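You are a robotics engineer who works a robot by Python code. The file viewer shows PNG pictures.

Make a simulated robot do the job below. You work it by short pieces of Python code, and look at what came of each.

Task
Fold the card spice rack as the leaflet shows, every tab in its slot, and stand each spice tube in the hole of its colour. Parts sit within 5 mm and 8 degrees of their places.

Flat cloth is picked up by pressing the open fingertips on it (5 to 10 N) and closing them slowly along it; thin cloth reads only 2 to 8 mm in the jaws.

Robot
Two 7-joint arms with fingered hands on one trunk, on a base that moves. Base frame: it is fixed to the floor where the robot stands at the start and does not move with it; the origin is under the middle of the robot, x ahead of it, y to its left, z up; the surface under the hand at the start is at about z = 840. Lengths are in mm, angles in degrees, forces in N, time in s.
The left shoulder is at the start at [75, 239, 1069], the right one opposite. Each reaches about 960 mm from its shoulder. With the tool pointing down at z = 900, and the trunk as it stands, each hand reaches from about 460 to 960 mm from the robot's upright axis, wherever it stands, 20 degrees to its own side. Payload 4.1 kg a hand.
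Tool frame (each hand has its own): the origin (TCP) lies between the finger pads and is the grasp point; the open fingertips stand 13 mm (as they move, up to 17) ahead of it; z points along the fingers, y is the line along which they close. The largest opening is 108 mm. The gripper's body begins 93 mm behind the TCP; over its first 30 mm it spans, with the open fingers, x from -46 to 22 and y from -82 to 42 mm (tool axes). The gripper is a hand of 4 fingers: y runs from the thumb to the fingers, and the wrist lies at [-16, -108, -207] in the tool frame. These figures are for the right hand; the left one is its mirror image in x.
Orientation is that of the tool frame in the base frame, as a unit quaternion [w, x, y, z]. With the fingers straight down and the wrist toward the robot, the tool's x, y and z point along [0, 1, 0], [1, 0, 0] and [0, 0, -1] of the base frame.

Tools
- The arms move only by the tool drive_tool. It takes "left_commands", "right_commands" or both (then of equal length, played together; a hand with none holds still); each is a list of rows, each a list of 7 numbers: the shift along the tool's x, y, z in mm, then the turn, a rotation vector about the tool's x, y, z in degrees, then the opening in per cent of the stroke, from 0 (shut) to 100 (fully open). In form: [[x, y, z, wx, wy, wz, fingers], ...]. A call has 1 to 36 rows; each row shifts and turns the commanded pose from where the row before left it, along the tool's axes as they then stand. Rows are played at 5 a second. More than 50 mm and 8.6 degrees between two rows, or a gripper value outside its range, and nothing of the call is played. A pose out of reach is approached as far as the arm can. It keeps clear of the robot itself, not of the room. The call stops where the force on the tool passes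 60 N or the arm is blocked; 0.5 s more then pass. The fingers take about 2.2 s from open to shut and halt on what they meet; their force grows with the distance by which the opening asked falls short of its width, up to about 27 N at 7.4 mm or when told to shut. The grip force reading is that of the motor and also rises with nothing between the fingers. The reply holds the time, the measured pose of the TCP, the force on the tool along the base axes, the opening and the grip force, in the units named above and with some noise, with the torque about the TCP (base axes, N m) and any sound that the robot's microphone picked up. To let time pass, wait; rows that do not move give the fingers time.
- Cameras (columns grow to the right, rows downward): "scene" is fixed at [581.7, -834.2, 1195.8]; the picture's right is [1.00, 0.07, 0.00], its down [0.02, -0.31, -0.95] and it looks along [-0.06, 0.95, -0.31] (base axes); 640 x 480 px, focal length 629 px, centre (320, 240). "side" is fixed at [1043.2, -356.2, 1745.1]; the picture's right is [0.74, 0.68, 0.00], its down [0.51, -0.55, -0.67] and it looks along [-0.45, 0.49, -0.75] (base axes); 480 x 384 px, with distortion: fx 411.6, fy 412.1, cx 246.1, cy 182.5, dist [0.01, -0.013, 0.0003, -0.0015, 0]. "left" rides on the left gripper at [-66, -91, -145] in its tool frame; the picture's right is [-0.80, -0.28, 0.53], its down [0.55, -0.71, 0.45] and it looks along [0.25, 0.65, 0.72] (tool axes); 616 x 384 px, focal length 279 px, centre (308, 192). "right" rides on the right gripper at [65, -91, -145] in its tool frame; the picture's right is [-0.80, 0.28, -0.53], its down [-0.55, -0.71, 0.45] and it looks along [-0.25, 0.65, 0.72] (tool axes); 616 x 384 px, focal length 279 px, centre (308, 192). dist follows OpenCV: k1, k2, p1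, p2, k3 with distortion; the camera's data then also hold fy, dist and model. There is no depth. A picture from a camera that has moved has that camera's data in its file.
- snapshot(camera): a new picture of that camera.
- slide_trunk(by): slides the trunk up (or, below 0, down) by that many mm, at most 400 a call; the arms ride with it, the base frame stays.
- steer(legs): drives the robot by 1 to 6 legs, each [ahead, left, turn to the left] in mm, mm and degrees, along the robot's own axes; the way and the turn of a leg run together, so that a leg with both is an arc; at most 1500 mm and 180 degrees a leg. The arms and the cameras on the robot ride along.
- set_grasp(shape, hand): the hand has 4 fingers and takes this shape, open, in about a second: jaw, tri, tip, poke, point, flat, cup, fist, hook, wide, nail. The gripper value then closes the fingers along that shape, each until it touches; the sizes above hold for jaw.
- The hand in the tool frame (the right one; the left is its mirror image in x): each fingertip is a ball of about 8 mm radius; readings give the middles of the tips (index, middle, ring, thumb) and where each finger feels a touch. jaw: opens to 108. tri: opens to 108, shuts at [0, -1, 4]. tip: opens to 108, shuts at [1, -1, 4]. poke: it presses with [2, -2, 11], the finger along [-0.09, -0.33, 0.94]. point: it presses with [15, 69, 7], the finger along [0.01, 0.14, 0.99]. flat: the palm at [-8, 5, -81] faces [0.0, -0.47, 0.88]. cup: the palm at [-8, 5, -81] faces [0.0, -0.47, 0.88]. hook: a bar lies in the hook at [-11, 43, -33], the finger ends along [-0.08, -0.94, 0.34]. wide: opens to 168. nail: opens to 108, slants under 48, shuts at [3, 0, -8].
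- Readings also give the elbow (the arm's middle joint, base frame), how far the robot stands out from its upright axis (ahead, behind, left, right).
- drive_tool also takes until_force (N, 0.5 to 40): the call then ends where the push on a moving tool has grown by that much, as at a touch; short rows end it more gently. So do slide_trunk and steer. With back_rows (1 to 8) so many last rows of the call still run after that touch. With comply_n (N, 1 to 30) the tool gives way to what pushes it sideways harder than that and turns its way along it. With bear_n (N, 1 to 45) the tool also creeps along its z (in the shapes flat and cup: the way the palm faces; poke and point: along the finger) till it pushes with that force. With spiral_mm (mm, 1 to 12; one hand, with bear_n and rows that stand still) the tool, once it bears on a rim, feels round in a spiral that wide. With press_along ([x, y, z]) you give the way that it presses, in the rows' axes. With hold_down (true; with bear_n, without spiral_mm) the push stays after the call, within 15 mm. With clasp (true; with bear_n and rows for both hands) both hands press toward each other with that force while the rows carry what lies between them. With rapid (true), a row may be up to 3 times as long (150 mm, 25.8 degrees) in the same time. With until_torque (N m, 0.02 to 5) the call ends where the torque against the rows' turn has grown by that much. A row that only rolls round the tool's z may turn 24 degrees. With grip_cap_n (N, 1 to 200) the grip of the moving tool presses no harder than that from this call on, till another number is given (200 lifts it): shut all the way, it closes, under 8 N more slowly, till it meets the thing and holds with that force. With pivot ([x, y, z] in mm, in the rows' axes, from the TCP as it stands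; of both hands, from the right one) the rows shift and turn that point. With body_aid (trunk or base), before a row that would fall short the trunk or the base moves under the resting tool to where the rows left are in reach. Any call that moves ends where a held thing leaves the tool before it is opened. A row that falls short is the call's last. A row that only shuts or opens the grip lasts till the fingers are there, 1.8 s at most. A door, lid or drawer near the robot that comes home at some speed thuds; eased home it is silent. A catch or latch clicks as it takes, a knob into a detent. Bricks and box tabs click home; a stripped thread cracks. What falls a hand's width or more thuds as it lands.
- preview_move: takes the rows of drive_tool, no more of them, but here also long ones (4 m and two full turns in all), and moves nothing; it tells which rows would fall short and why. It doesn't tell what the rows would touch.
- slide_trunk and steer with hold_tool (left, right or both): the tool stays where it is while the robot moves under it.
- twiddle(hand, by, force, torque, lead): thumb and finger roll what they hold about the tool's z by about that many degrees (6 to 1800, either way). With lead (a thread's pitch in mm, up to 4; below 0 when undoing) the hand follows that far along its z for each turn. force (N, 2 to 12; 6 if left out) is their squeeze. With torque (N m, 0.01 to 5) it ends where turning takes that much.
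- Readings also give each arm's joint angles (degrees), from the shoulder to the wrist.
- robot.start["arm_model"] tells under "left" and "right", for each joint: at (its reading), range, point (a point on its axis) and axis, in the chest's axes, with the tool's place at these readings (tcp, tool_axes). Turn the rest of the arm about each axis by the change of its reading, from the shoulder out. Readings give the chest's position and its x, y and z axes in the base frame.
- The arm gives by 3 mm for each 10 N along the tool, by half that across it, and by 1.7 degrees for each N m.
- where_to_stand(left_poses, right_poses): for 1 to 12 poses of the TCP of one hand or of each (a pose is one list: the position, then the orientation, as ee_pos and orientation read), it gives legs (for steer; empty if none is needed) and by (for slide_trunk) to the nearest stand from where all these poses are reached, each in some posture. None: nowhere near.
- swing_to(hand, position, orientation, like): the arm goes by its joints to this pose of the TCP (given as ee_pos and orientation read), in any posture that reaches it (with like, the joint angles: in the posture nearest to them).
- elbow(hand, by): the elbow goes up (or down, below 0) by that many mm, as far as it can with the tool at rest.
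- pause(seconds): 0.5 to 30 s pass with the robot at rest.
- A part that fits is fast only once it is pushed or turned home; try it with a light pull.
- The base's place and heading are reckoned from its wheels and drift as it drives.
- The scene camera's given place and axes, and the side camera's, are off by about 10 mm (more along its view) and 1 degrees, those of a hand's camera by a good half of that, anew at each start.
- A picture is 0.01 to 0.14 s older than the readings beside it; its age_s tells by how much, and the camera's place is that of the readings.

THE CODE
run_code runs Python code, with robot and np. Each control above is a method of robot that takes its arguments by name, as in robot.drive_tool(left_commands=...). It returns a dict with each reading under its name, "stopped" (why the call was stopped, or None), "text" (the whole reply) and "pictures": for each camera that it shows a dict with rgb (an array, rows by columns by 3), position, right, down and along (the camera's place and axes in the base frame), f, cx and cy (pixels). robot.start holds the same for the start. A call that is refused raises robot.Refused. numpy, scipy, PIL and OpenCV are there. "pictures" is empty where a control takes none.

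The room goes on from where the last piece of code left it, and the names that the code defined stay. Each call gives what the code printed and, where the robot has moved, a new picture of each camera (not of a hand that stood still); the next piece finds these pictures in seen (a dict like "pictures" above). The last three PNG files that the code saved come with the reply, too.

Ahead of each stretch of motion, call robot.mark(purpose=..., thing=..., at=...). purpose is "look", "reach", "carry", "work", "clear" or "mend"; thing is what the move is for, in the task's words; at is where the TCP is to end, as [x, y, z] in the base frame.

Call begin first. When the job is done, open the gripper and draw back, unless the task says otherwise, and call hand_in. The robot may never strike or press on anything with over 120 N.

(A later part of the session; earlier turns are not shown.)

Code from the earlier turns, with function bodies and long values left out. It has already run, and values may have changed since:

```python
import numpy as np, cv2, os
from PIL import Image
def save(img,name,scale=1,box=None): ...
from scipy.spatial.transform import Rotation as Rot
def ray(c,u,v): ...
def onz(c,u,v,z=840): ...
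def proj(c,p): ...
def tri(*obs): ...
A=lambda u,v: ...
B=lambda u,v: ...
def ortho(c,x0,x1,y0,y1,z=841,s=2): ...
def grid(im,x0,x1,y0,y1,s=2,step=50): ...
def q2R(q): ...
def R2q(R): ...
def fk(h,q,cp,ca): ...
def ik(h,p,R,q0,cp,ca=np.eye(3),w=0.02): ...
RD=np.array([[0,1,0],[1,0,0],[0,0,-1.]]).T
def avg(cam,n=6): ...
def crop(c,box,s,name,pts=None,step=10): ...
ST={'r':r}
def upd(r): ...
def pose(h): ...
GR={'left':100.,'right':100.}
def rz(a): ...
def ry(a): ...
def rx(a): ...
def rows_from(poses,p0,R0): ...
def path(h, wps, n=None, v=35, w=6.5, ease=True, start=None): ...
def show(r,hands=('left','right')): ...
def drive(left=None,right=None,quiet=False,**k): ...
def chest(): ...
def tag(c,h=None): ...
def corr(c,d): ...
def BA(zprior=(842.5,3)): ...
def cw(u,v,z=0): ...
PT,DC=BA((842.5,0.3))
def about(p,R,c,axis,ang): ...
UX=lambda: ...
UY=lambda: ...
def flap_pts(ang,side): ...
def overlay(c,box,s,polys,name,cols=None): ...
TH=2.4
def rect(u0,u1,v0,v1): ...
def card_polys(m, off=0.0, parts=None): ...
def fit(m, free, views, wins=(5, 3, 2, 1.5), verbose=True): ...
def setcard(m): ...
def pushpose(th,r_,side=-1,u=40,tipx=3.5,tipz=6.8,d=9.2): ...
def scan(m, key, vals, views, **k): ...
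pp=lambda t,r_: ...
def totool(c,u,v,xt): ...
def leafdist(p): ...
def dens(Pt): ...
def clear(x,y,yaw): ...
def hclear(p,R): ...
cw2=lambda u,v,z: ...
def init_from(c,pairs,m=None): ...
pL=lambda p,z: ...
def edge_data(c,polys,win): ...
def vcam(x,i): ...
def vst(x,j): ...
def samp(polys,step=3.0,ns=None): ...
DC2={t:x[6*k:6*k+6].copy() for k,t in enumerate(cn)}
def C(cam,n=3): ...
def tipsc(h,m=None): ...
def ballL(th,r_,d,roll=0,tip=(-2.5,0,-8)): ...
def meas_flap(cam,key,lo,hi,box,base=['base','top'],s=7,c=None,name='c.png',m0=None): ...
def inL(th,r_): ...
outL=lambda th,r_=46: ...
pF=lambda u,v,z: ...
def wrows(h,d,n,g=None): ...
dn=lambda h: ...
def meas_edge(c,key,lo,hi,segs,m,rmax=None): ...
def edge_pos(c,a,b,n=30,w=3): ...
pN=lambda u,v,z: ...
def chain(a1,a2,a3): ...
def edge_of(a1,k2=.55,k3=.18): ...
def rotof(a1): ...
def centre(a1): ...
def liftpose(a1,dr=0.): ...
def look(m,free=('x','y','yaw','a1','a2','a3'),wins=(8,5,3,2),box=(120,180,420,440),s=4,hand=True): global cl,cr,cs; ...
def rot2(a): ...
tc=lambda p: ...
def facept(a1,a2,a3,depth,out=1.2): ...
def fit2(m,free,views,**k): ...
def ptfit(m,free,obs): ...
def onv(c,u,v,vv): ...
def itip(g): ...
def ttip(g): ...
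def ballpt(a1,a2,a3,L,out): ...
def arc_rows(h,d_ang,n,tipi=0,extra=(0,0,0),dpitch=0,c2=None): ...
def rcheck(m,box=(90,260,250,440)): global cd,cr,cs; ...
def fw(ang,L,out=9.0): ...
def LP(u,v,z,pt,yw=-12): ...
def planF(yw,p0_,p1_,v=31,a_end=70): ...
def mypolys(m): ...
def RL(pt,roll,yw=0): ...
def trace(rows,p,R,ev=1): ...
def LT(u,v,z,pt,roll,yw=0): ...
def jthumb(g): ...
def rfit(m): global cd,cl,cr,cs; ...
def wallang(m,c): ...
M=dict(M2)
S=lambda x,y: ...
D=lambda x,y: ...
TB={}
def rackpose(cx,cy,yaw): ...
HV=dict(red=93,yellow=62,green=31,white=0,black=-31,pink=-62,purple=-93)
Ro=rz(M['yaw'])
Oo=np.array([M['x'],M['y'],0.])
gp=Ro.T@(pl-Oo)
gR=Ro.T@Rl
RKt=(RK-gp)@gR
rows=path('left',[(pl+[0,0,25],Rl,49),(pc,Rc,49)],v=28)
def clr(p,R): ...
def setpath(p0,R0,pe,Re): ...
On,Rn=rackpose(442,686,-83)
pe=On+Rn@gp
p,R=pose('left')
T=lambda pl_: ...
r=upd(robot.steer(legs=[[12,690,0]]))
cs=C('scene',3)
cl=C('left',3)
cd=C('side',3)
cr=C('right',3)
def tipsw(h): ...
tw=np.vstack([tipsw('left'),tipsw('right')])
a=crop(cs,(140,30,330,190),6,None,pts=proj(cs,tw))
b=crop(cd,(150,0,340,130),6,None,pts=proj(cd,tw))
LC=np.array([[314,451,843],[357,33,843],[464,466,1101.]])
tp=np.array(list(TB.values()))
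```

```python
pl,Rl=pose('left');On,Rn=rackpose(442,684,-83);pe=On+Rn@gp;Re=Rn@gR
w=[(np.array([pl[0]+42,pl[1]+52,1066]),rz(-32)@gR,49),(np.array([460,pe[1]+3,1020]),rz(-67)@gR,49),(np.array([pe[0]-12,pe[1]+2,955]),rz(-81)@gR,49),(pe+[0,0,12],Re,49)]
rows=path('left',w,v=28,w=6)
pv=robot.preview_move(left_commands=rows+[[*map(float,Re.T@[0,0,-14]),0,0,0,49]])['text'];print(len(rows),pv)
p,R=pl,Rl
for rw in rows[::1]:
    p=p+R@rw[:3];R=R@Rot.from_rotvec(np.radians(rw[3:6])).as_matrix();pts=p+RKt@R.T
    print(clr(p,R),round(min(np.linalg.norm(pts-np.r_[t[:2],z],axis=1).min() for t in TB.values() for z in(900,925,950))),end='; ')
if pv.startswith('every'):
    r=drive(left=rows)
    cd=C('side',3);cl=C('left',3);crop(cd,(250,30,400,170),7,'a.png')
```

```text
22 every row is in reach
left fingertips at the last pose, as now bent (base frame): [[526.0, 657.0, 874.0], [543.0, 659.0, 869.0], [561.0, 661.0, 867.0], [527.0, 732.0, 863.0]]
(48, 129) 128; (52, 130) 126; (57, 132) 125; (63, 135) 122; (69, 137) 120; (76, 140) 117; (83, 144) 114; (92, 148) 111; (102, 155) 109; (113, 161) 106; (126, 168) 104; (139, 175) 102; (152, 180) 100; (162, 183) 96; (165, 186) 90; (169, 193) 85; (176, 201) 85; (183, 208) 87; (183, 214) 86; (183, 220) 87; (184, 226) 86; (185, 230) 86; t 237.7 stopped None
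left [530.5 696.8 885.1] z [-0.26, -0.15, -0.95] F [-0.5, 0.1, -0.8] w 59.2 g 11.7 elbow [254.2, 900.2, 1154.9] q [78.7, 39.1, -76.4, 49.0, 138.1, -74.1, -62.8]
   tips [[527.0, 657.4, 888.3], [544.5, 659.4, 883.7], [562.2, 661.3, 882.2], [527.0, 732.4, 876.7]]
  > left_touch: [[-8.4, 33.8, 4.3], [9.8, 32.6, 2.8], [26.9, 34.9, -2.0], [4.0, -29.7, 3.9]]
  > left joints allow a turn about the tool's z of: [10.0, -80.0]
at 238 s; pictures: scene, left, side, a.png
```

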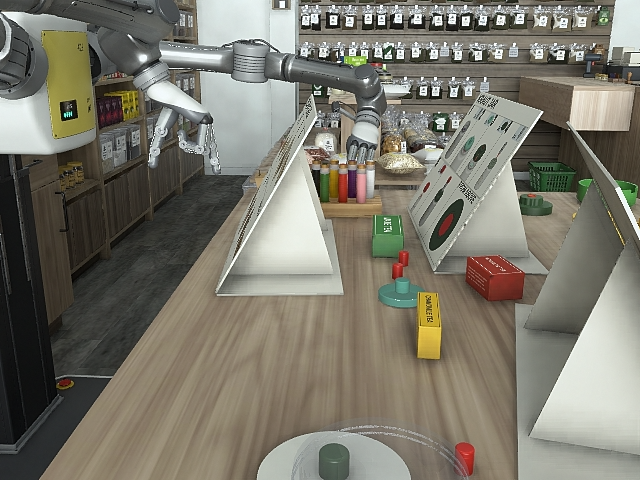

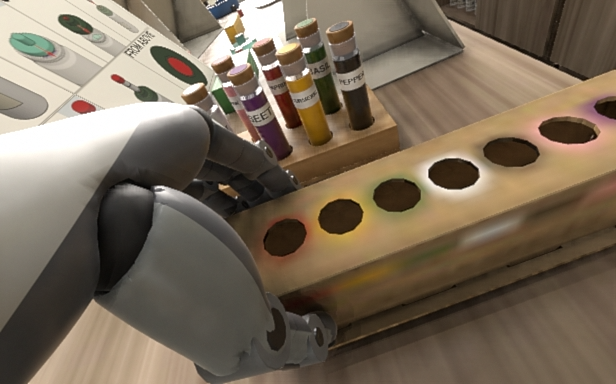

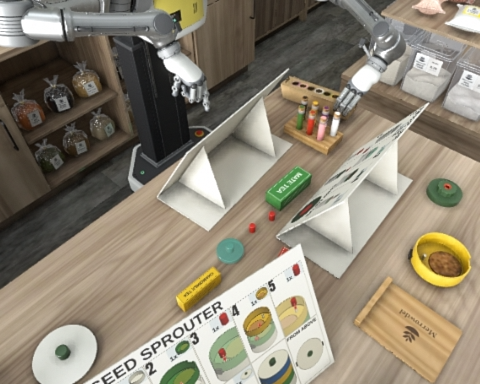

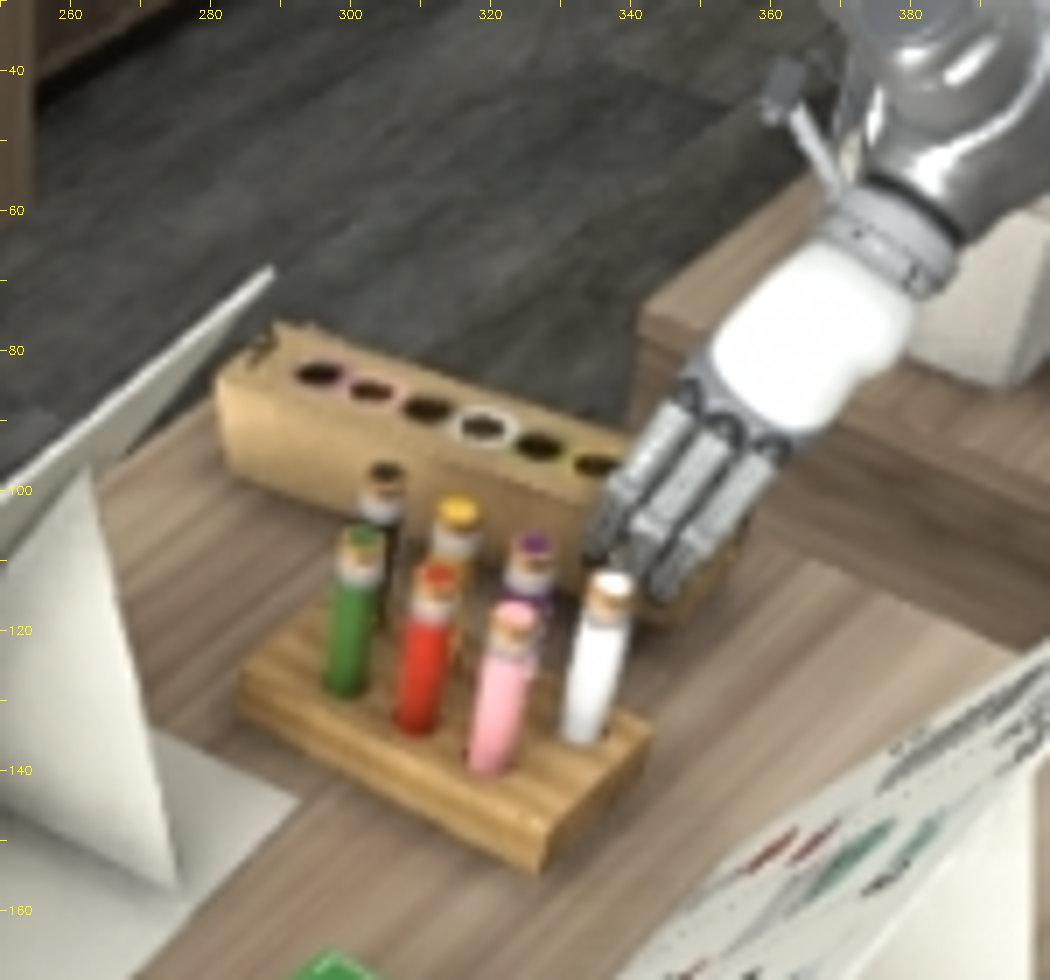

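```python
r=drive(left=wrows('left',[0,0,-2.5],6)+[[0]*6+[49]],until_force=4)
cd=C('side',3);cl=C('left',3);crop(cl,(150,0,616,384),3,'a.png');print(r['left_wrist_torque'])
```

```text
t 239.7 stopped stopped in row 7 (left hand): the force on the tool changed by as much as was asked; the commanded pose now lies on the row's line, as far along as the tool got
left [529.8 697.  871.7] z [-0.26, -0.15, -0.95] F [0.6, 1.3, 0.3] w 59.3 g 12.3 elbow [255.8, 893.3, 1146.8] q [77.6, 38.2, -75.8, 47.9, 137.3, -73.9, -63.6]
   tips [[524.9, 656.8, 875.3], [543.8, 659.6, 870.3], [560.6, 660.9, 867.7], [526.5, 732.7, 864.5]]
  > left_touch: [[-10.0, 34.1, 4.3], [9.4, 34.2, 2.8], [25.9, 33.6, -0.1], [2.8, -29.4, 2.8]]
  > left joints allow a turn about the tool's z of: [10.0, -80.0]
  > stopped in row 7 (left hand): the force on the tool changed by as much as was asked; the commanded pose now lies on the row's line, as far along as the tool got
[-0.04, 0.01, 0.04]
at 240 s; pictures: scene, left, side, a.png
```

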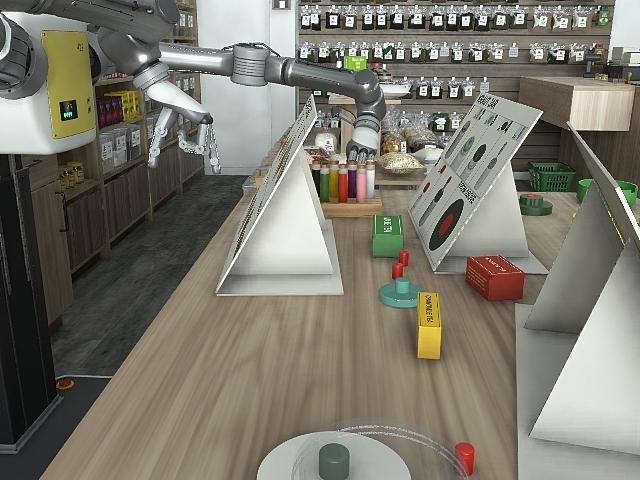

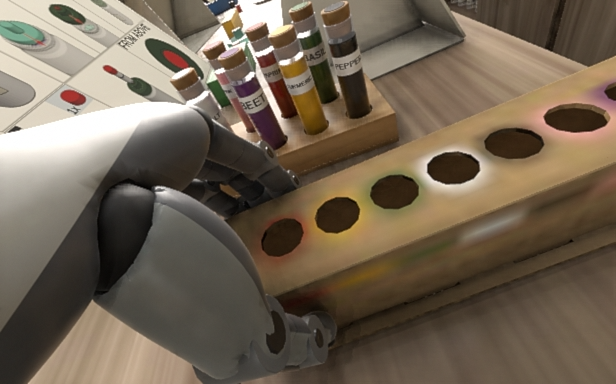

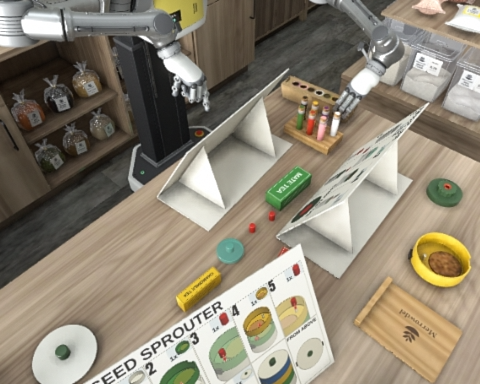

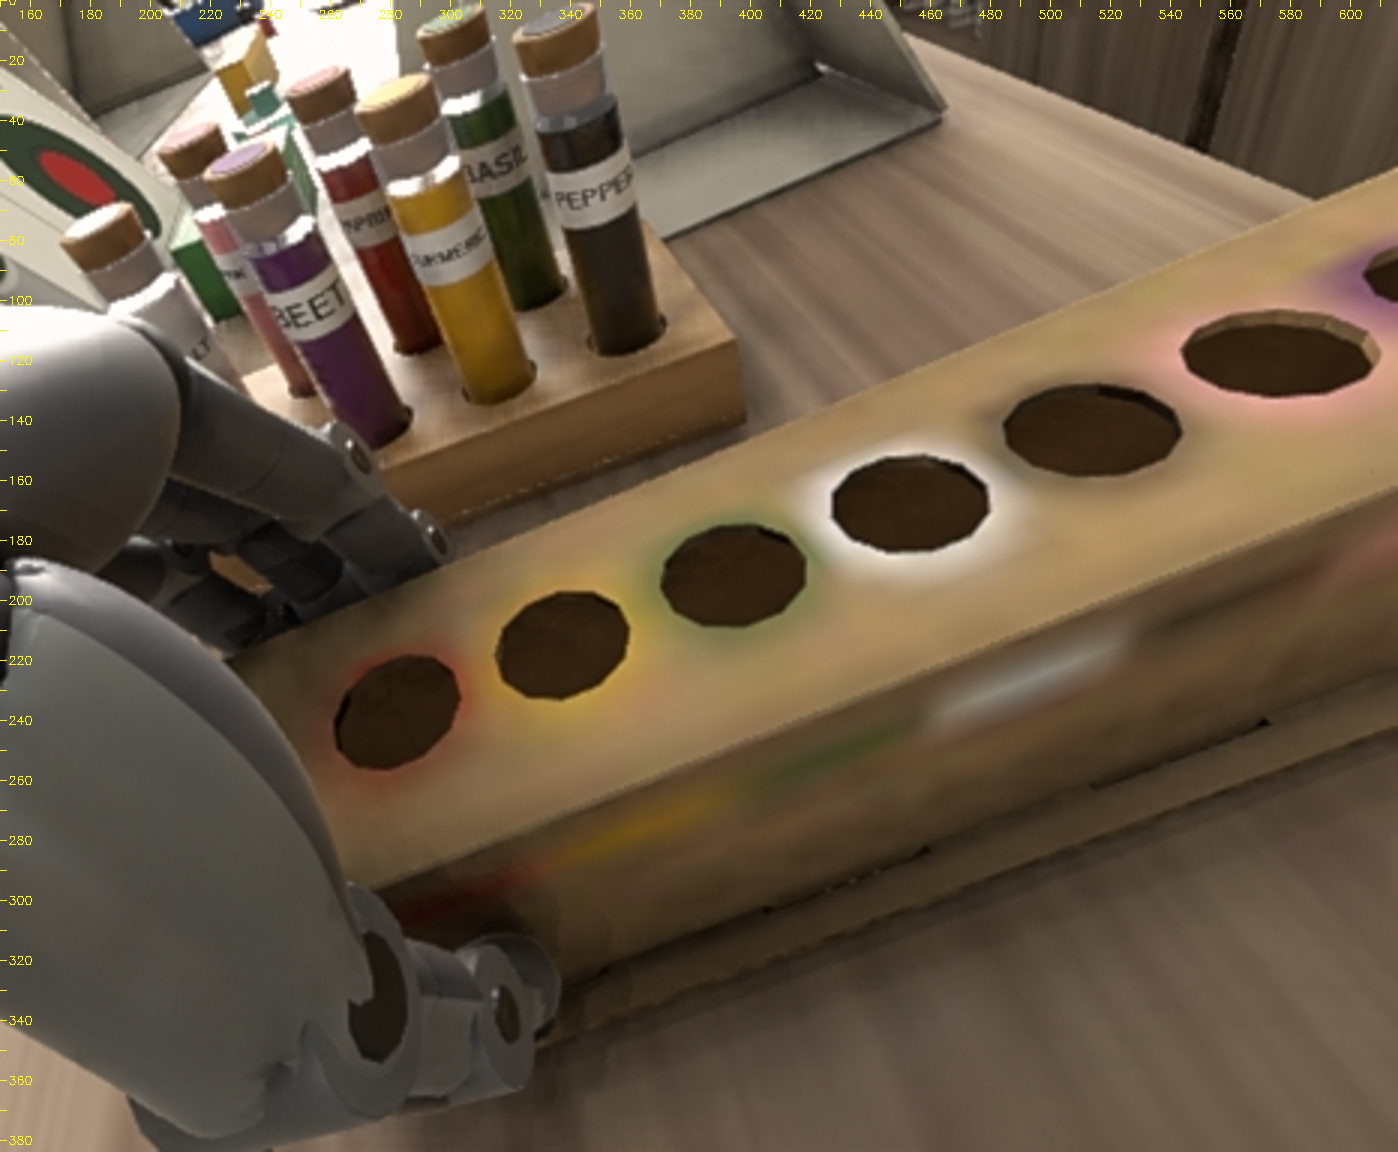

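```python
VIEWS=[(C('left',4),pose('left'))]
pl,Rl=pose('left')
Rw=rz(-58)@RD;pw=np.array([584,572,992.])
rows=[[0]*6+[66],[0]*6+[76]];GR['left']=76
rows+=path('left',[(pl+[0,0,20],Rl,78),(pl+[2,-2,58],rz(-78)@rx(-12)@ry(-5)@RD,78),(np.array([552,660,985.]),rz(-68)@rx(-4)@RD,78),(pw,Rw,78)],v=26,w=6)
pv=robot.preview_move(left_commands=rows)['text'];print(len(rows),pv)
p,R=pl,Rl;ft=np.array(ST['r']['left_fingertips'])*[1,1.3,1]
for rw in rows:
    p=p+R@rw[:3];R=R@Rot.from_rotvec(np.radians(rw[3:6])).as_matrix();t=p+ft@R.T
    print(p.round(0),t[:,2].min().round(0),round(min(np.linalg.norm(t-np.r_[b[:2],z],axis=1).min() for b in TB.values() for z in(900,925,950))),end='; ')
```

```text
14 every row is in reach
left fingertips at the last pose, as now bent (base frame): [[597.0, 534.0, 987.0], [614.0, 544.0, 987.0], [628.0, 552.0, 990.0], [568.0, 604.0, 989.0]]
[530. 697. 872.] 863.0 81; [530. 697. 872.] 863.0 81; [530. 697. 884.] 875.0 78; [530. 697. 899.] 891.0 77; [531. 696. 918.] 911.0 76; [533. 694. 937.] 931.0 74; [538. 685. 959.] 955.0 64; [546. 671. 978.] 975.0 57; [554. 656. 986.] 982.0 52; [561. 639. 988.] 984.0 42; [568. 621. 990.] 986.0 37; [574. 603. 991.] 988.0 41; [580. 586. 992.] 988.0 51; [584. 572. 992.] 988.0 53;
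at 240 s; pictures: scene, side
```

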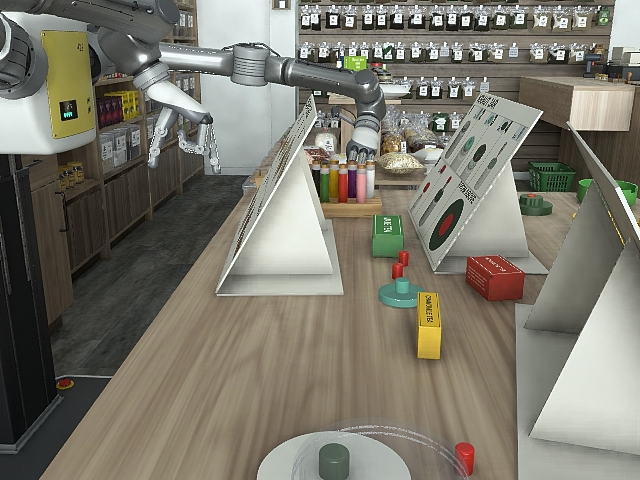

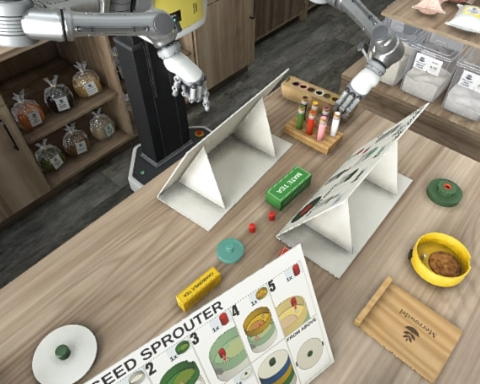

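```python
robot.mark(purpose='clear',thing='spice rack',at=(pl+[2,-2,58]).tolist())
r=drive(left=rows[1:6] if False else rows[1:],quiet=True);show(r,['left'])
robot.mark(purpose='reach',thing='white spice tube',at=[584,569,940])
if r['stopped'] is None:
    r=upd(robot.set_grasp(shape='tri',hand='left'));GR['left']=100;show(r,['left']);print(r['left_fingertips'])
cl=C('left',4);cd=C('side',4);cs=C('scene',4);VIEWS.append((cl,pose('left')))
crop(cl,(200,60,616,384),3,'a.png',pts=proj(cl,np.array(list(TB.values()))));crop(cd,(260,40,380,170),8,'b.png');crop(cs,(300,70,420,220),7,'c.png',pts=proj(cs,tipsw('left')));
```

```text
t 243.8 stopped None
left [584.2 570.8 990.1] z [-0.0, 0.0, -1.0] F [0.1, 0.0, 0.3] w 83.5 g 0.1 elbow [257.2, 853.6, 1283.6] q [100.0, 38.7, -97.8, 74.5, 118.2, -38.4, -12.3]
   tips [[602.7, 524.2, 984.6], [618.5, 532.9, 986.2], [634.7, 542.2, 990.4], [562.2, 617.2, 988.3]]
  > left joints allow a turn about the tool's z of: [40.0, -30.0]
t 244.7 stopped None
left [584.3 571.2 990.4] z [0.0, 0.0, -1.0] F [-0.4, 0.0, -1.2] w 102.2 g 0.1 elbow [258.3, 856.8, 1287.8] q [100.0, 38.7, -97.8, 74.6, 118.2, -38.3, -12.4]
   tips [[608.8, 514.9, 986.2], [624.9, 523.6, 986.6], [603.5, 592.2, 1044.3], [557.2, 626.2, 988.6]]
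[[-9.1, 60.7, 4.2], [9.1, 61.9, 3.9], [27.5, -7.6, -53.9], [6.2, -61.0, 1.8]]
at 245 s; pictures: scene, left, side, a.png, b.png, c.png
```

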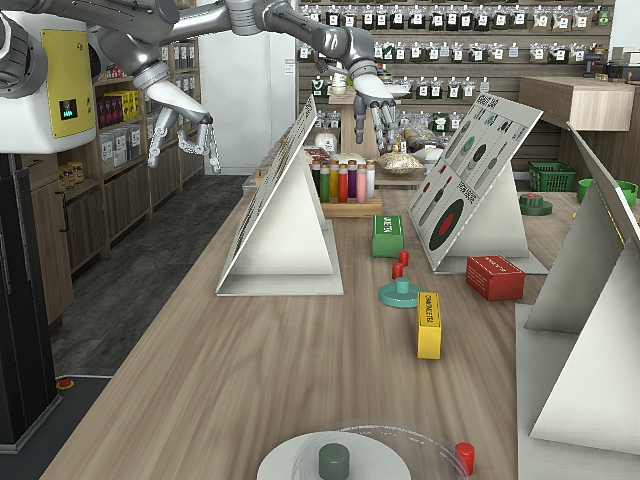

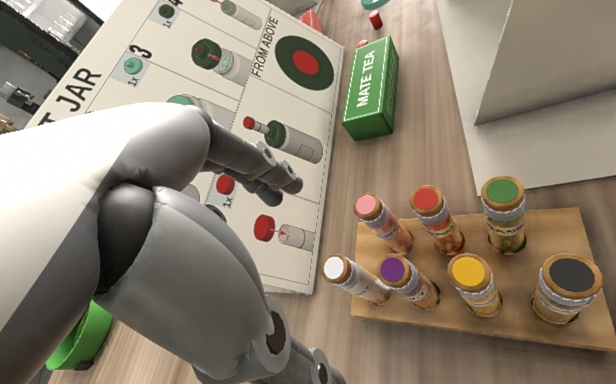

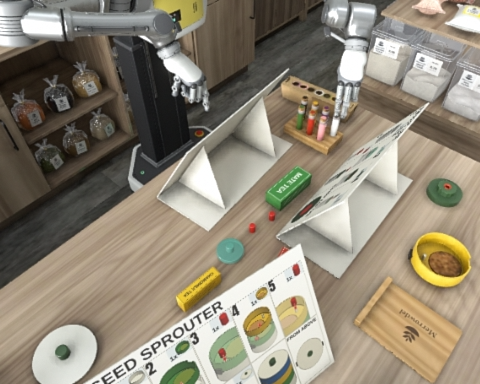

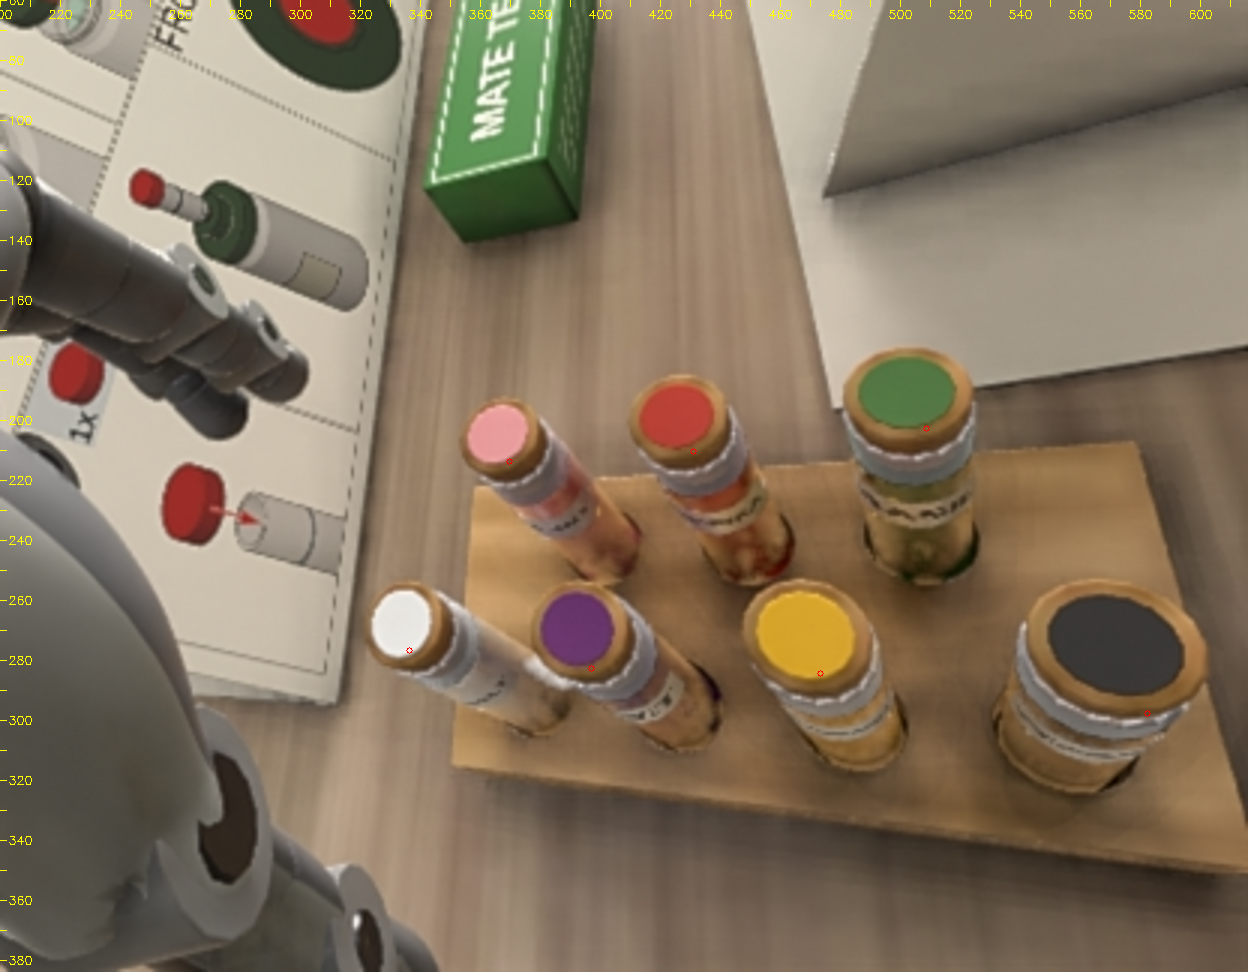

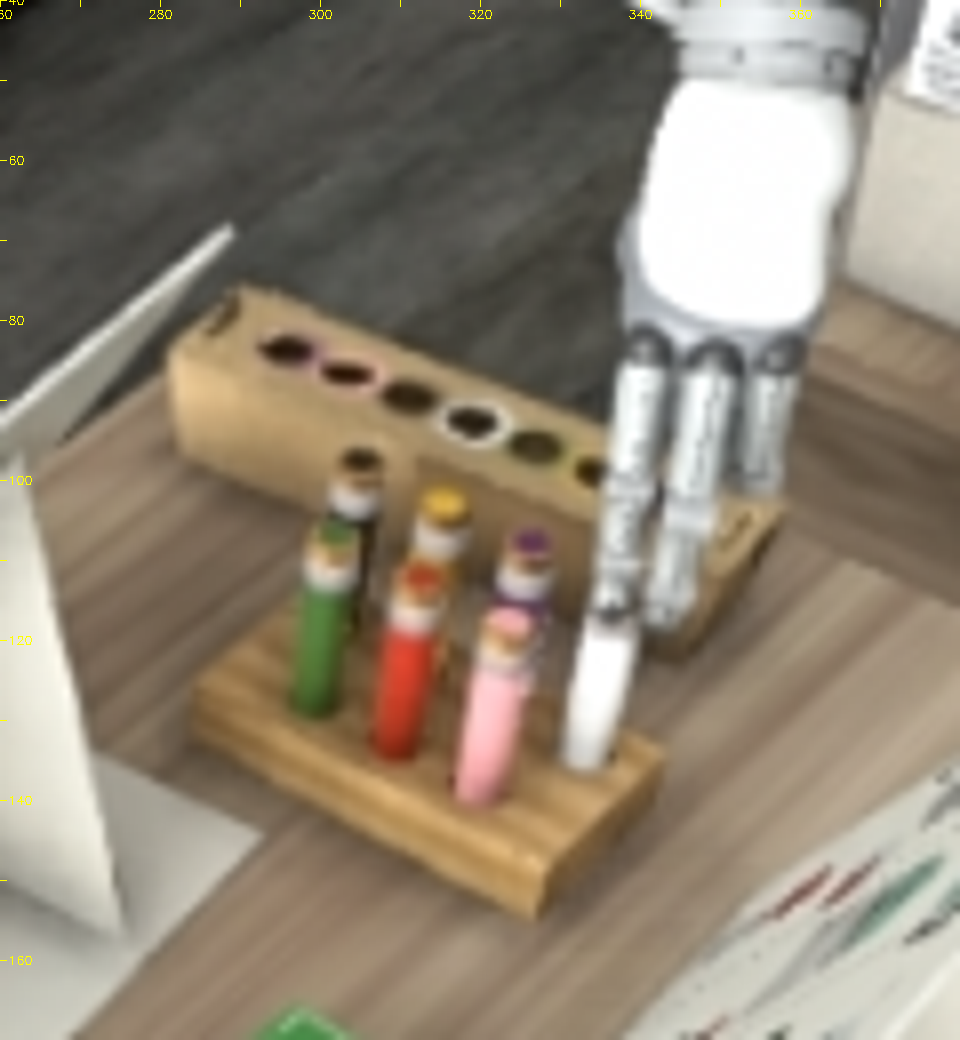

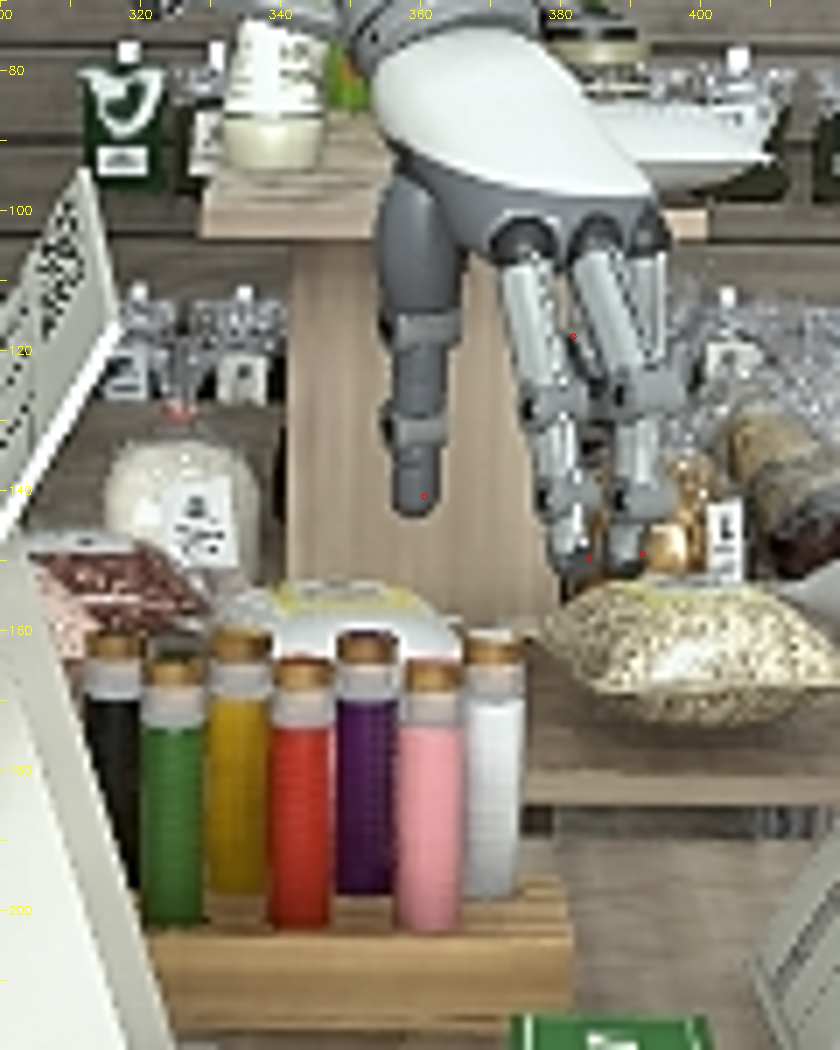

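```python
from scipy import ndimage as ndi
def blob(c,uv,tol=28,R=40):
    im=c['rgb'].astype(float);u,v=int(round(uv[0])),int(round(uv[1]));col=im[v-1:v+2,u-1:u+2].reshape(-1,3).mean(0)
    d=np.linalg.norm(im-col,axis=2);lab,_=ndi.label(d<tol);mk=lab==lab[v,u];mk=ndi.binary_fill_holes(mk)
    ys,xs=np.nonzero(mk);return xs,ys
def disc_center(c,uv,z,tol=35):
    xs,ys=blob(c,uv,tol);P_=np.array([onz(c,x+.5,y+.5,z) for x,y in zip(xs,ys)])
    dep=(P_-c['position'])@c['along'];w=dep**3;ctr=(P_*w[:,None]).sum(0)/w.sum()
    r=np.sqrt(2*(w*((P_-ctr)**2).sum(1)).sum()/w.sum());return ctr,r,len(xs)
v1={'white':(98,224),'purple':(243,161),'yellow':(392,89),'black':(553,18),'pink':(190,140),'red':(316,81),'green':(451,20)}
v2={'white':(402,623),'purple':(577,628),'yellow':(805,634),'black':(1114,645),'pink':(497,433),'red':(676,416),'green':(906,391)}
c1,c2=VIEWS[0][0],VIEWS[1][0];T2={}
for k in v2:
    ctr,rad,n=disc_center(c2,(200+v2[k][0]/3,60+v2[k][1]/3),951)
    uv2=proj(c2,ctr)[0];p,e=tri((c1,150+v1[k][0]/3,v1[k][1]/3),(c2,*uv2));T2[k]=p
    print(k,ctr.round(1),round(rad,1),n,'tri',p.round(1),e,'old',TB[k].round(1))
print(DC['left'],DC2['left'])
tw=tipsw('left');th=np.linspace(0,2*np.pi,40)
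def ballpoly(c,p,r=8):
    d=p-c['position'];d/=np.linalg.norm(d);a=np.cross(d,[0,0,1.]);a/=np.linalg.norm(a);b=np.cross(d,a);return p+r*(np.cos(th)[:,None]*a+np.sin(th)[:,None]*b)
overlay(c2,(230,140,380,384),5,[ballpoly(c2,t) for t in tw],'a.png',[(255,0,0)]);
```

```text
white [587.1 563.2 951. ] 7.4 321 tri [586.2 562.8 949.9] [1.4, 1.4] old [584.2 569.2 950.7]
purple [546.5 562.  951. ] 7.3 447 tri [545.8 561.7 949.7] [1.2, 1.2] old [543.4 569.5 950.4]
yellow [505.9 560.4 951. ] 7.5 714 tri [505.4 560.4 950.9] [0.6, 0.6] old [503.8 566.9 950.8]
black [465.2 559.3 951. ] 7.4 1145 tri [465.  559.3 951. ] [0.2, 0.2] old [463.  568.6 949.8]
pink [568.3 516.8 951. ] 7.4 281 tri [567.9 515.8 949. ] [1.3, 1.3] old [565.  523.8 950.2]
red [527.7 515.5 951. ] 7.4 403 tri [527.3 514.8 949.6] [0.7, 0.7] old [524.4 523.9 950.7]
green [487.2 514.2 951. ] 7.4 589 tri [486.6 513.6 949.8] [0.6, 0.6] old [484.7 522.  951.1]
[ 2.4 -1.  22.2  0.2  0.1  0.4] [ 0.2 -2.1 -0.6 -0.3 -0.2 -0.2]
at 245 s; pictures: a.png
```

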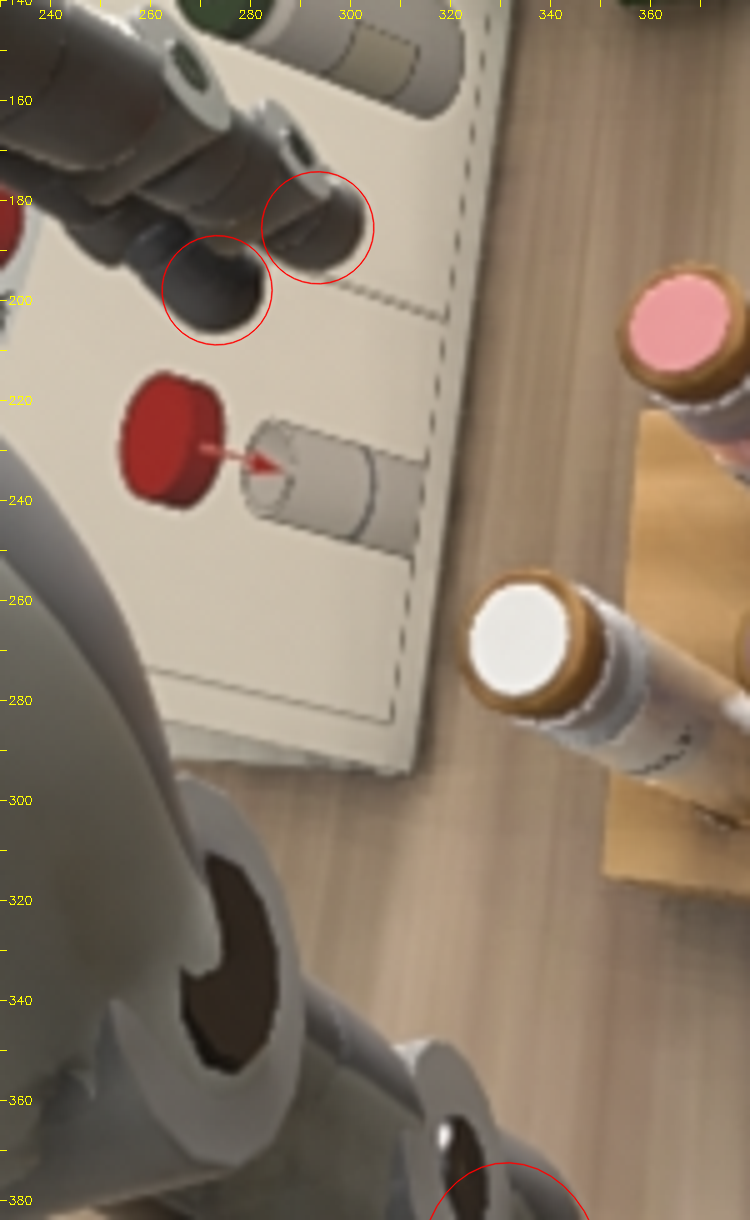

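```python
for k in v2: T2[k]=disc_center(c2,(200+v2[k][0]/3,60+v2[k][1]/3),950.3)[0]
M3=fit(dict(M,x=On[0],y=On[1],yaw=-83),['x','y','yaw'],[(c1,['top'],TH)],wins=(10,6,3,2))
M3=fit(M3,['x','y','yaw','dz'],[(c1,['top'],TH),(c1,['front'],TH)],wins=(3,2,1.5))
def hole(k,m=None,z=894.):
    m=m or M3;u=chain(m['a1'],m['a2'],m['a3'])[1][0]-30;return np.array([m['x'],m['y'],0])+rz(m['yaw'])@[u,HV[k],z]
print({k:hole(k).round(1) for k in HV})
overlay(c1,(240,60,616,340),3,card_polys(M3,TH,['top','front']),'a.png',[(255,0,0)])
TOFF=np.array([0.3,1.2,0])
def gpose(k,yaw,z=940.):
    R=rz(yaw)@RD;return np.r_[T2[k][:2],z]-R@TOFF,R
pg,Rg=gpose('white',-58)
rows=path('left',[(pg+[0,0,26],Rg,55),(pg,Rg,28)],n=9)
print(np.round(rows,1),robot.preview_move(left_commands=rows)['text'].split('\n')[0])
robot.mark(purpose='reach',thing='white spice tube',at=pg.tolist())
r=drive(left=rows);print(pg,r['left_fingertips'])
cl=C('left',3);VIEWS.append((cl,pose('left')));crop(cl,(200,130,440,384),4,'b.png',pts=proj(cl,np.array(list(T2.values()))));
```

```text
{'x': 436.84, 'y': 723.45, 'yaw': -83.18} n [98] med 0.48
{'x': 436.53, 'y': 722.57, 'yaw': -83.35, 'dz': -1.09} n [100, 21] med 0.25
{'red': array([533.6, 693.1, 894. ]), 'yellow': array([502.8, 689.5, 894. ]), 'green': array([472. , 685.9, 894. ]), 'white': array([441.2, 682.3, 894. ]), 'black': array([410.4, 678.7, 894. ]), 'pink': array([379.6, 675.1, 894. ]), 'purple': array([348.8, 671.6, 894. ])}
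[[-0.4  1.4  1.8  0.  -0.   0.  94.5]
 [-0.5  1.8  3.   0.  -0.   0.  87.1]
 [-0.5  1.8  4.4  0.  -0.   0.  78.4]
 [-0.4  1.5  5.7  0.  -0.   0.  68.9]
 [-0.2  0.8  6.5  0.  -0.   0.  59.1]
 [-0.   0.1  7.1  0.  -0.   0.  49.6]
 [ 0.   0.   8.   0.   0.   0.  40.9]
 [ 0.   0.   7.7  0.   0.   0.  33.5]
 [ 0.   0.   6.1  0.   0.   0.  28. ]] every row is in reach
t 247.0 stopped None
left [586.1 563.7 940.4] z [0.0, 0.0, -1.0] F [-0.4, 0.3, 0.5] w 32.8 g 3.5 elbow [264.7, 847.7, 1256.5] q [96.9, 35.9, -99.7, 72.9, 117.0, -34.6, -12.8]
   tips [[590.2, 540.9, 936.2], [605.2, 549.4, 936.3], [604.9, 584.7, 1000.4], [575.7, 582.6, 938.6]]
  > left joints allow a turn about the tool's z of: [30.0, -10.0]
[586.6 563.9 940. ] [[-8.6, 21.5, 4.2], [8.6, 22.2, 4.1], [27.2, -7.8, -60.0], [1.2, -21.6, 1.8]]
at 247 s; pictures: scene, left, side, a.png, b.png
```

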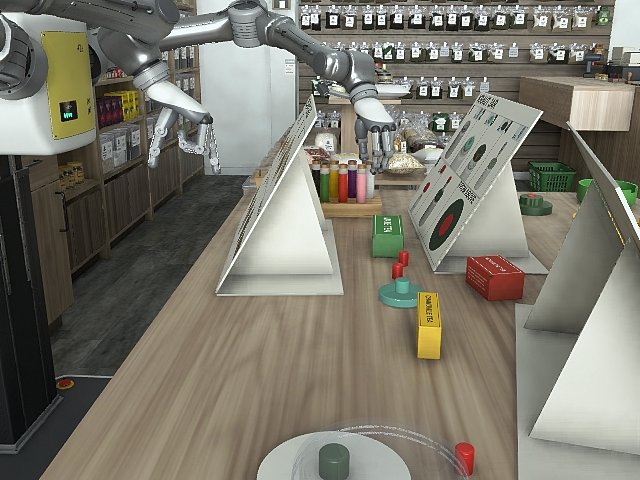

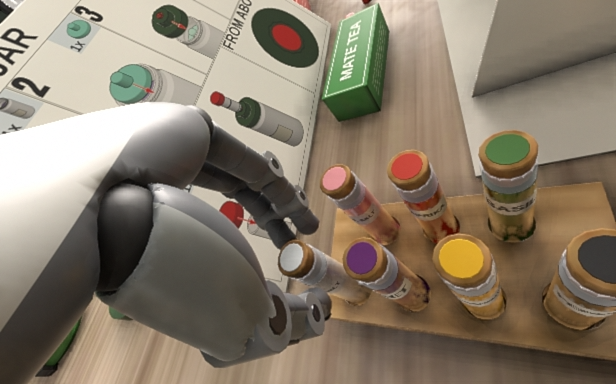

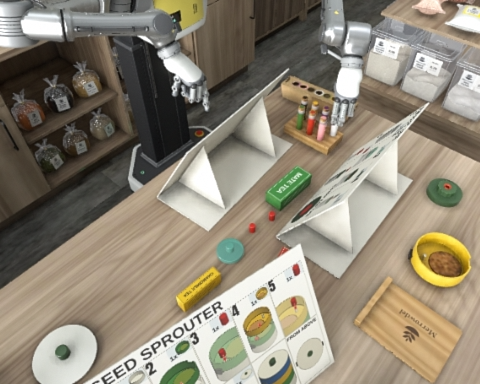

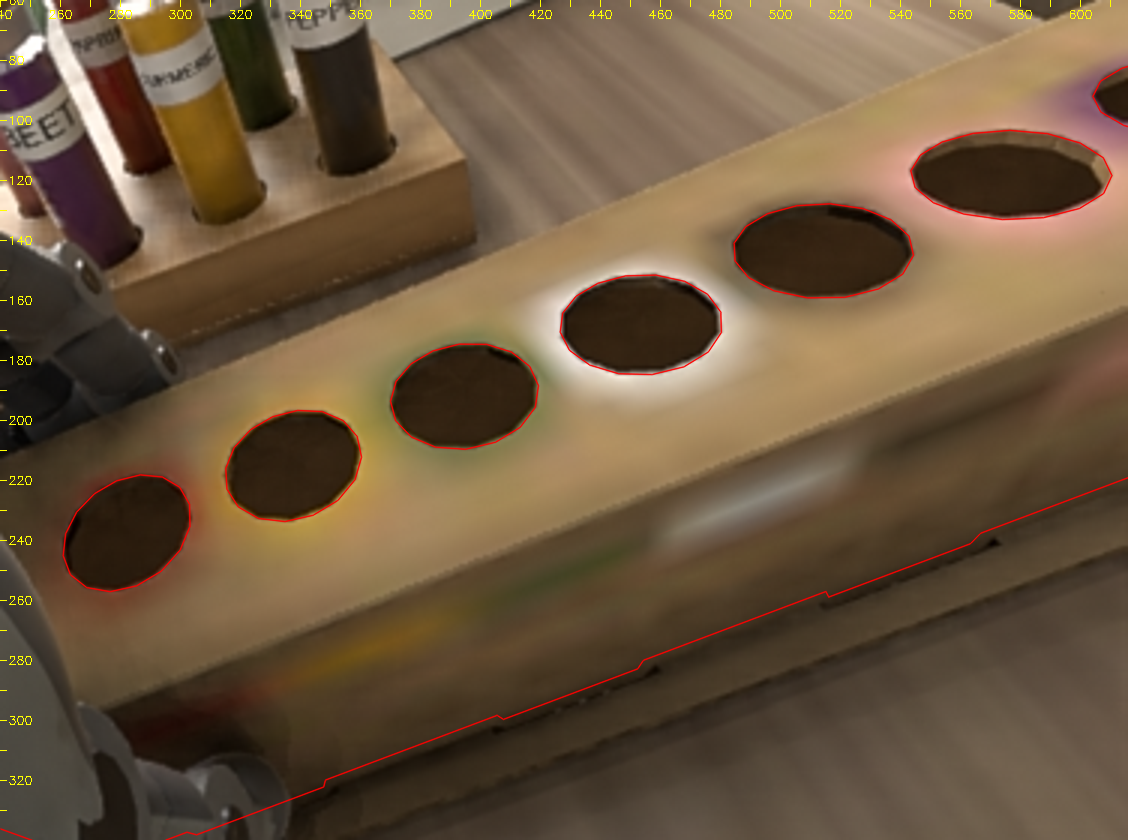

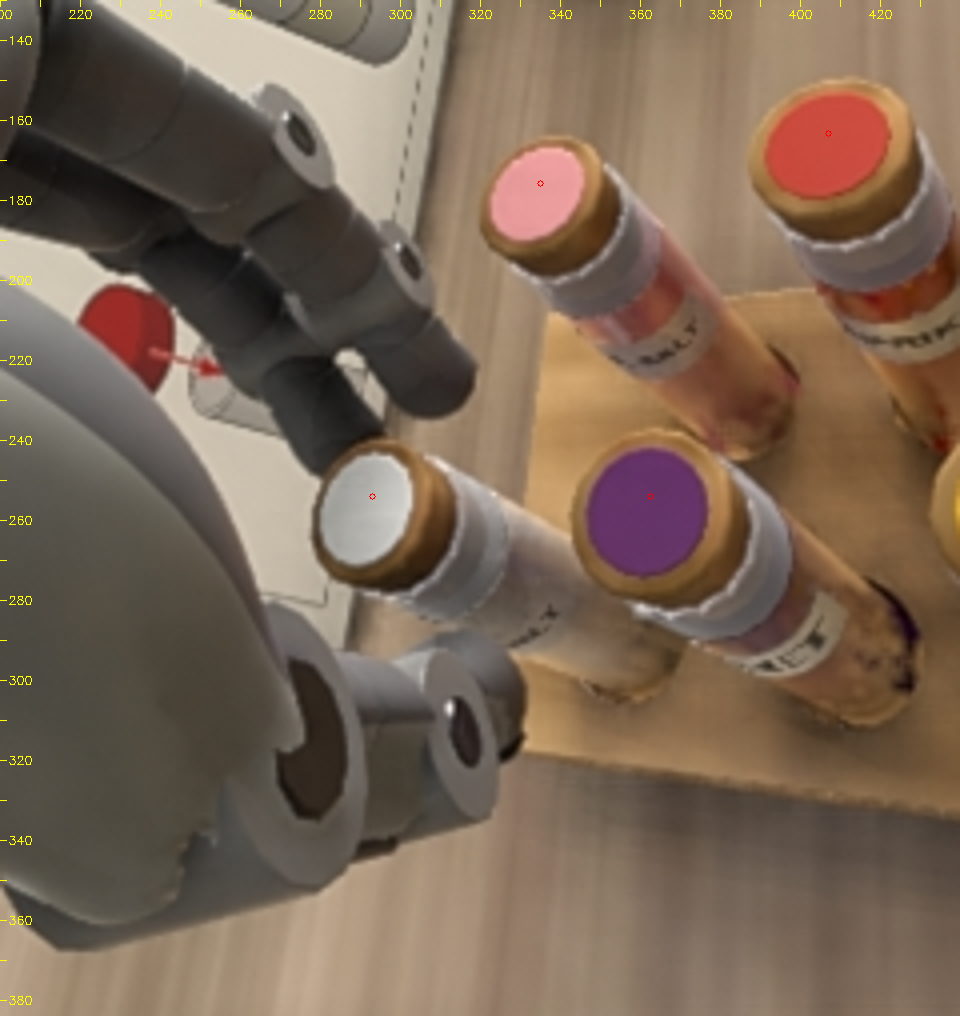

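```python
c3=cl;p,R=pose('left');O3={}
for k in T2:
    uv=proj(c3,T2[k])[0]+[-1,3]
    if uv[0]>590: continue
    ctr,rad,n=disc_center(c3,uv,950.3,tol=60 if k=='white' else 35);O3[k]=ctr
    t,e=tri((c2,*proj(c2,T2[k])[0]),(c3,*proj(c3,ctr)[0]))
    print(k,ctr.round(1),round(rad,1),'d',(ctr-T2[k]).round(1),'tool',(R.T@(ctr-p)).round(1),'tri',t.round(1),e)
for c,(p_,R_) in VIEWS:
    print((R_.T@(np.array(c['position'])-p_)).round(1),(R_.T@np.array(c['along'])).round(3).tolist(),np.round(R_.T@np.array(c['along']),4).tolist())
```

```text
white [588.1 564.7 950.3] 7.5 d [0.6 1.6 0. ] tool [ 2.2  0.2 -9.9] tri [586.4 564.4 952.3] [0.8, 0.8]
purple [547.3 563.6 950.3] 7.4 d [0.5 1.7 0. ] tool [-32.9 -20.5 -10. ] tri [547.  562.8 950.4] [0.9, 0.9]
yellow [506.1 562.2 950.3] 7.5 d [0.2 2.  0. ] tool [-68.5 -41.1 -10.1] tri [510.  551.9 913.3] [0.5, 0.5]
pink [569.1 517.9 950.3] 7.5 d [0.4 1.4 0. ] tool [-38.7  29.8 -10. ] tri [570.1 515.9 948.1] [0.7, 0.7]
red [528.1 516.7 950.3] 7.4 d [ 0.2  1.5 -0. ] tool [-74.1   9.1 -10. ] tri [529.8 512.  943.4] [0.4, 0.4]
green [487.  515.4 950.3] 7.5 d [-0.1  1.5  0. ] tool [-109.6  -11.6  -10.1] tri [486.8 509.5 941.5] [0.2, 0.2]
[ -62.9  -74.8 -128.5] [0.251, 0.648, 0.719] [0.251, 0.6483, 0.719]
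[ -65.1  -74.6 -131.5] [0.252, 0.647, 0.719] [0.2523, 0.6475, 0.719]
[ -62.7  -76.4 -130.7] [0.25, 0.649, 0.719] [0.2502, 0.6485, 0.719]
at 247 s; pictures: none, as the robot has not moved
```

```python
def CL(n=8):
    ims=[];ps=[];Ms=[];tp=[];tR=[]
    for i in range(n):
        s=robot.snapshot(camera='left');c=s['pictures']['left'];ims.append(c['rgb'].astype(np.float32));ps.append(c['position']);Ms.append(np.array([c['right'],c['down'],c['along']]).T)
        if 'left_ee_pos' in s: tp.append(s['left_ee_pos']);tR.append(q2R(s['left_orientation']))
    c=dict(c);c['rgb']=np.clip(np.mean(ims,0),0,255).astype(np.uint8);c['position']=np.mean(ps,0);Mm=Rot.from_matrix(np.array(Ms)).mean().as_matrix();c['right'],c['down'],c['along']=Mm.T
    CL.dbg=(np.std(ps,0),np.std(tp,0) if tp else None,list(s.keys()))
    if tp: c['p']=np.mean(tp,0);c['R']=Rot.from_matrix(np.array(tR)).mean().as_matrix()
    return corr(corr(c,DC['left']),DC2['left'])
c3=CL();print(CL.dbg)
if 'p' in c3: print(c3['p'],pose('left')[0],c3['R'].T@(c3['position']-c3['p']))
print(c3['position'],cl['position'])
```

```text
(array([0., 0., 0.]), None, ['stopped', 'text', 'taken', 'pictures'])
[ 492.2  595.1 1070.9] [ 492.2  595.1 1070.9]
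at 247 s; pictures: none, as the robot has not moved
```

```python
r=drive(left=[[0.7,0,0,0,0,0,18],[0]*6+[0]],grip_cap_n=8);print(r['left_fingertips'])
cl=C('left',3);crop(cl,(230,180,400,350),6,'a.png');
```

```text
t 248.7 stopped None
left [587.5 564.  941.6] z [0.0, 0.0, -1.0] F [-0.4, -0.1, -0.1] w 18.1 g 5.1 elbow [266.9, 846.3, 1254.8] q [96.8, 35.8, -99.4, 72.5, 117.1, -34.8, -13.0]
   tips [[587.4, 545.4, 937.9], [603.1, 557.5, 938.5], [607.6, 585.0, 1009.6], [579.2, 577.6, 939.7]]
  > left_touch: [[-6.8, 10.3, 4.0], [4.8, 9.4, 2.8], -, [-0.8, -9.0, 3.0]]
  > left joints allow a turn about the tool's z of: [30.0, -10.0]
[[-9.9, 15.7, 3.7], [9.7, 13.8, 3.1], [28.3, -7.1, -67.9], [0.2, -15.9, 1.9]]
at 249 s; pictures: scene, left, side, a.png
```

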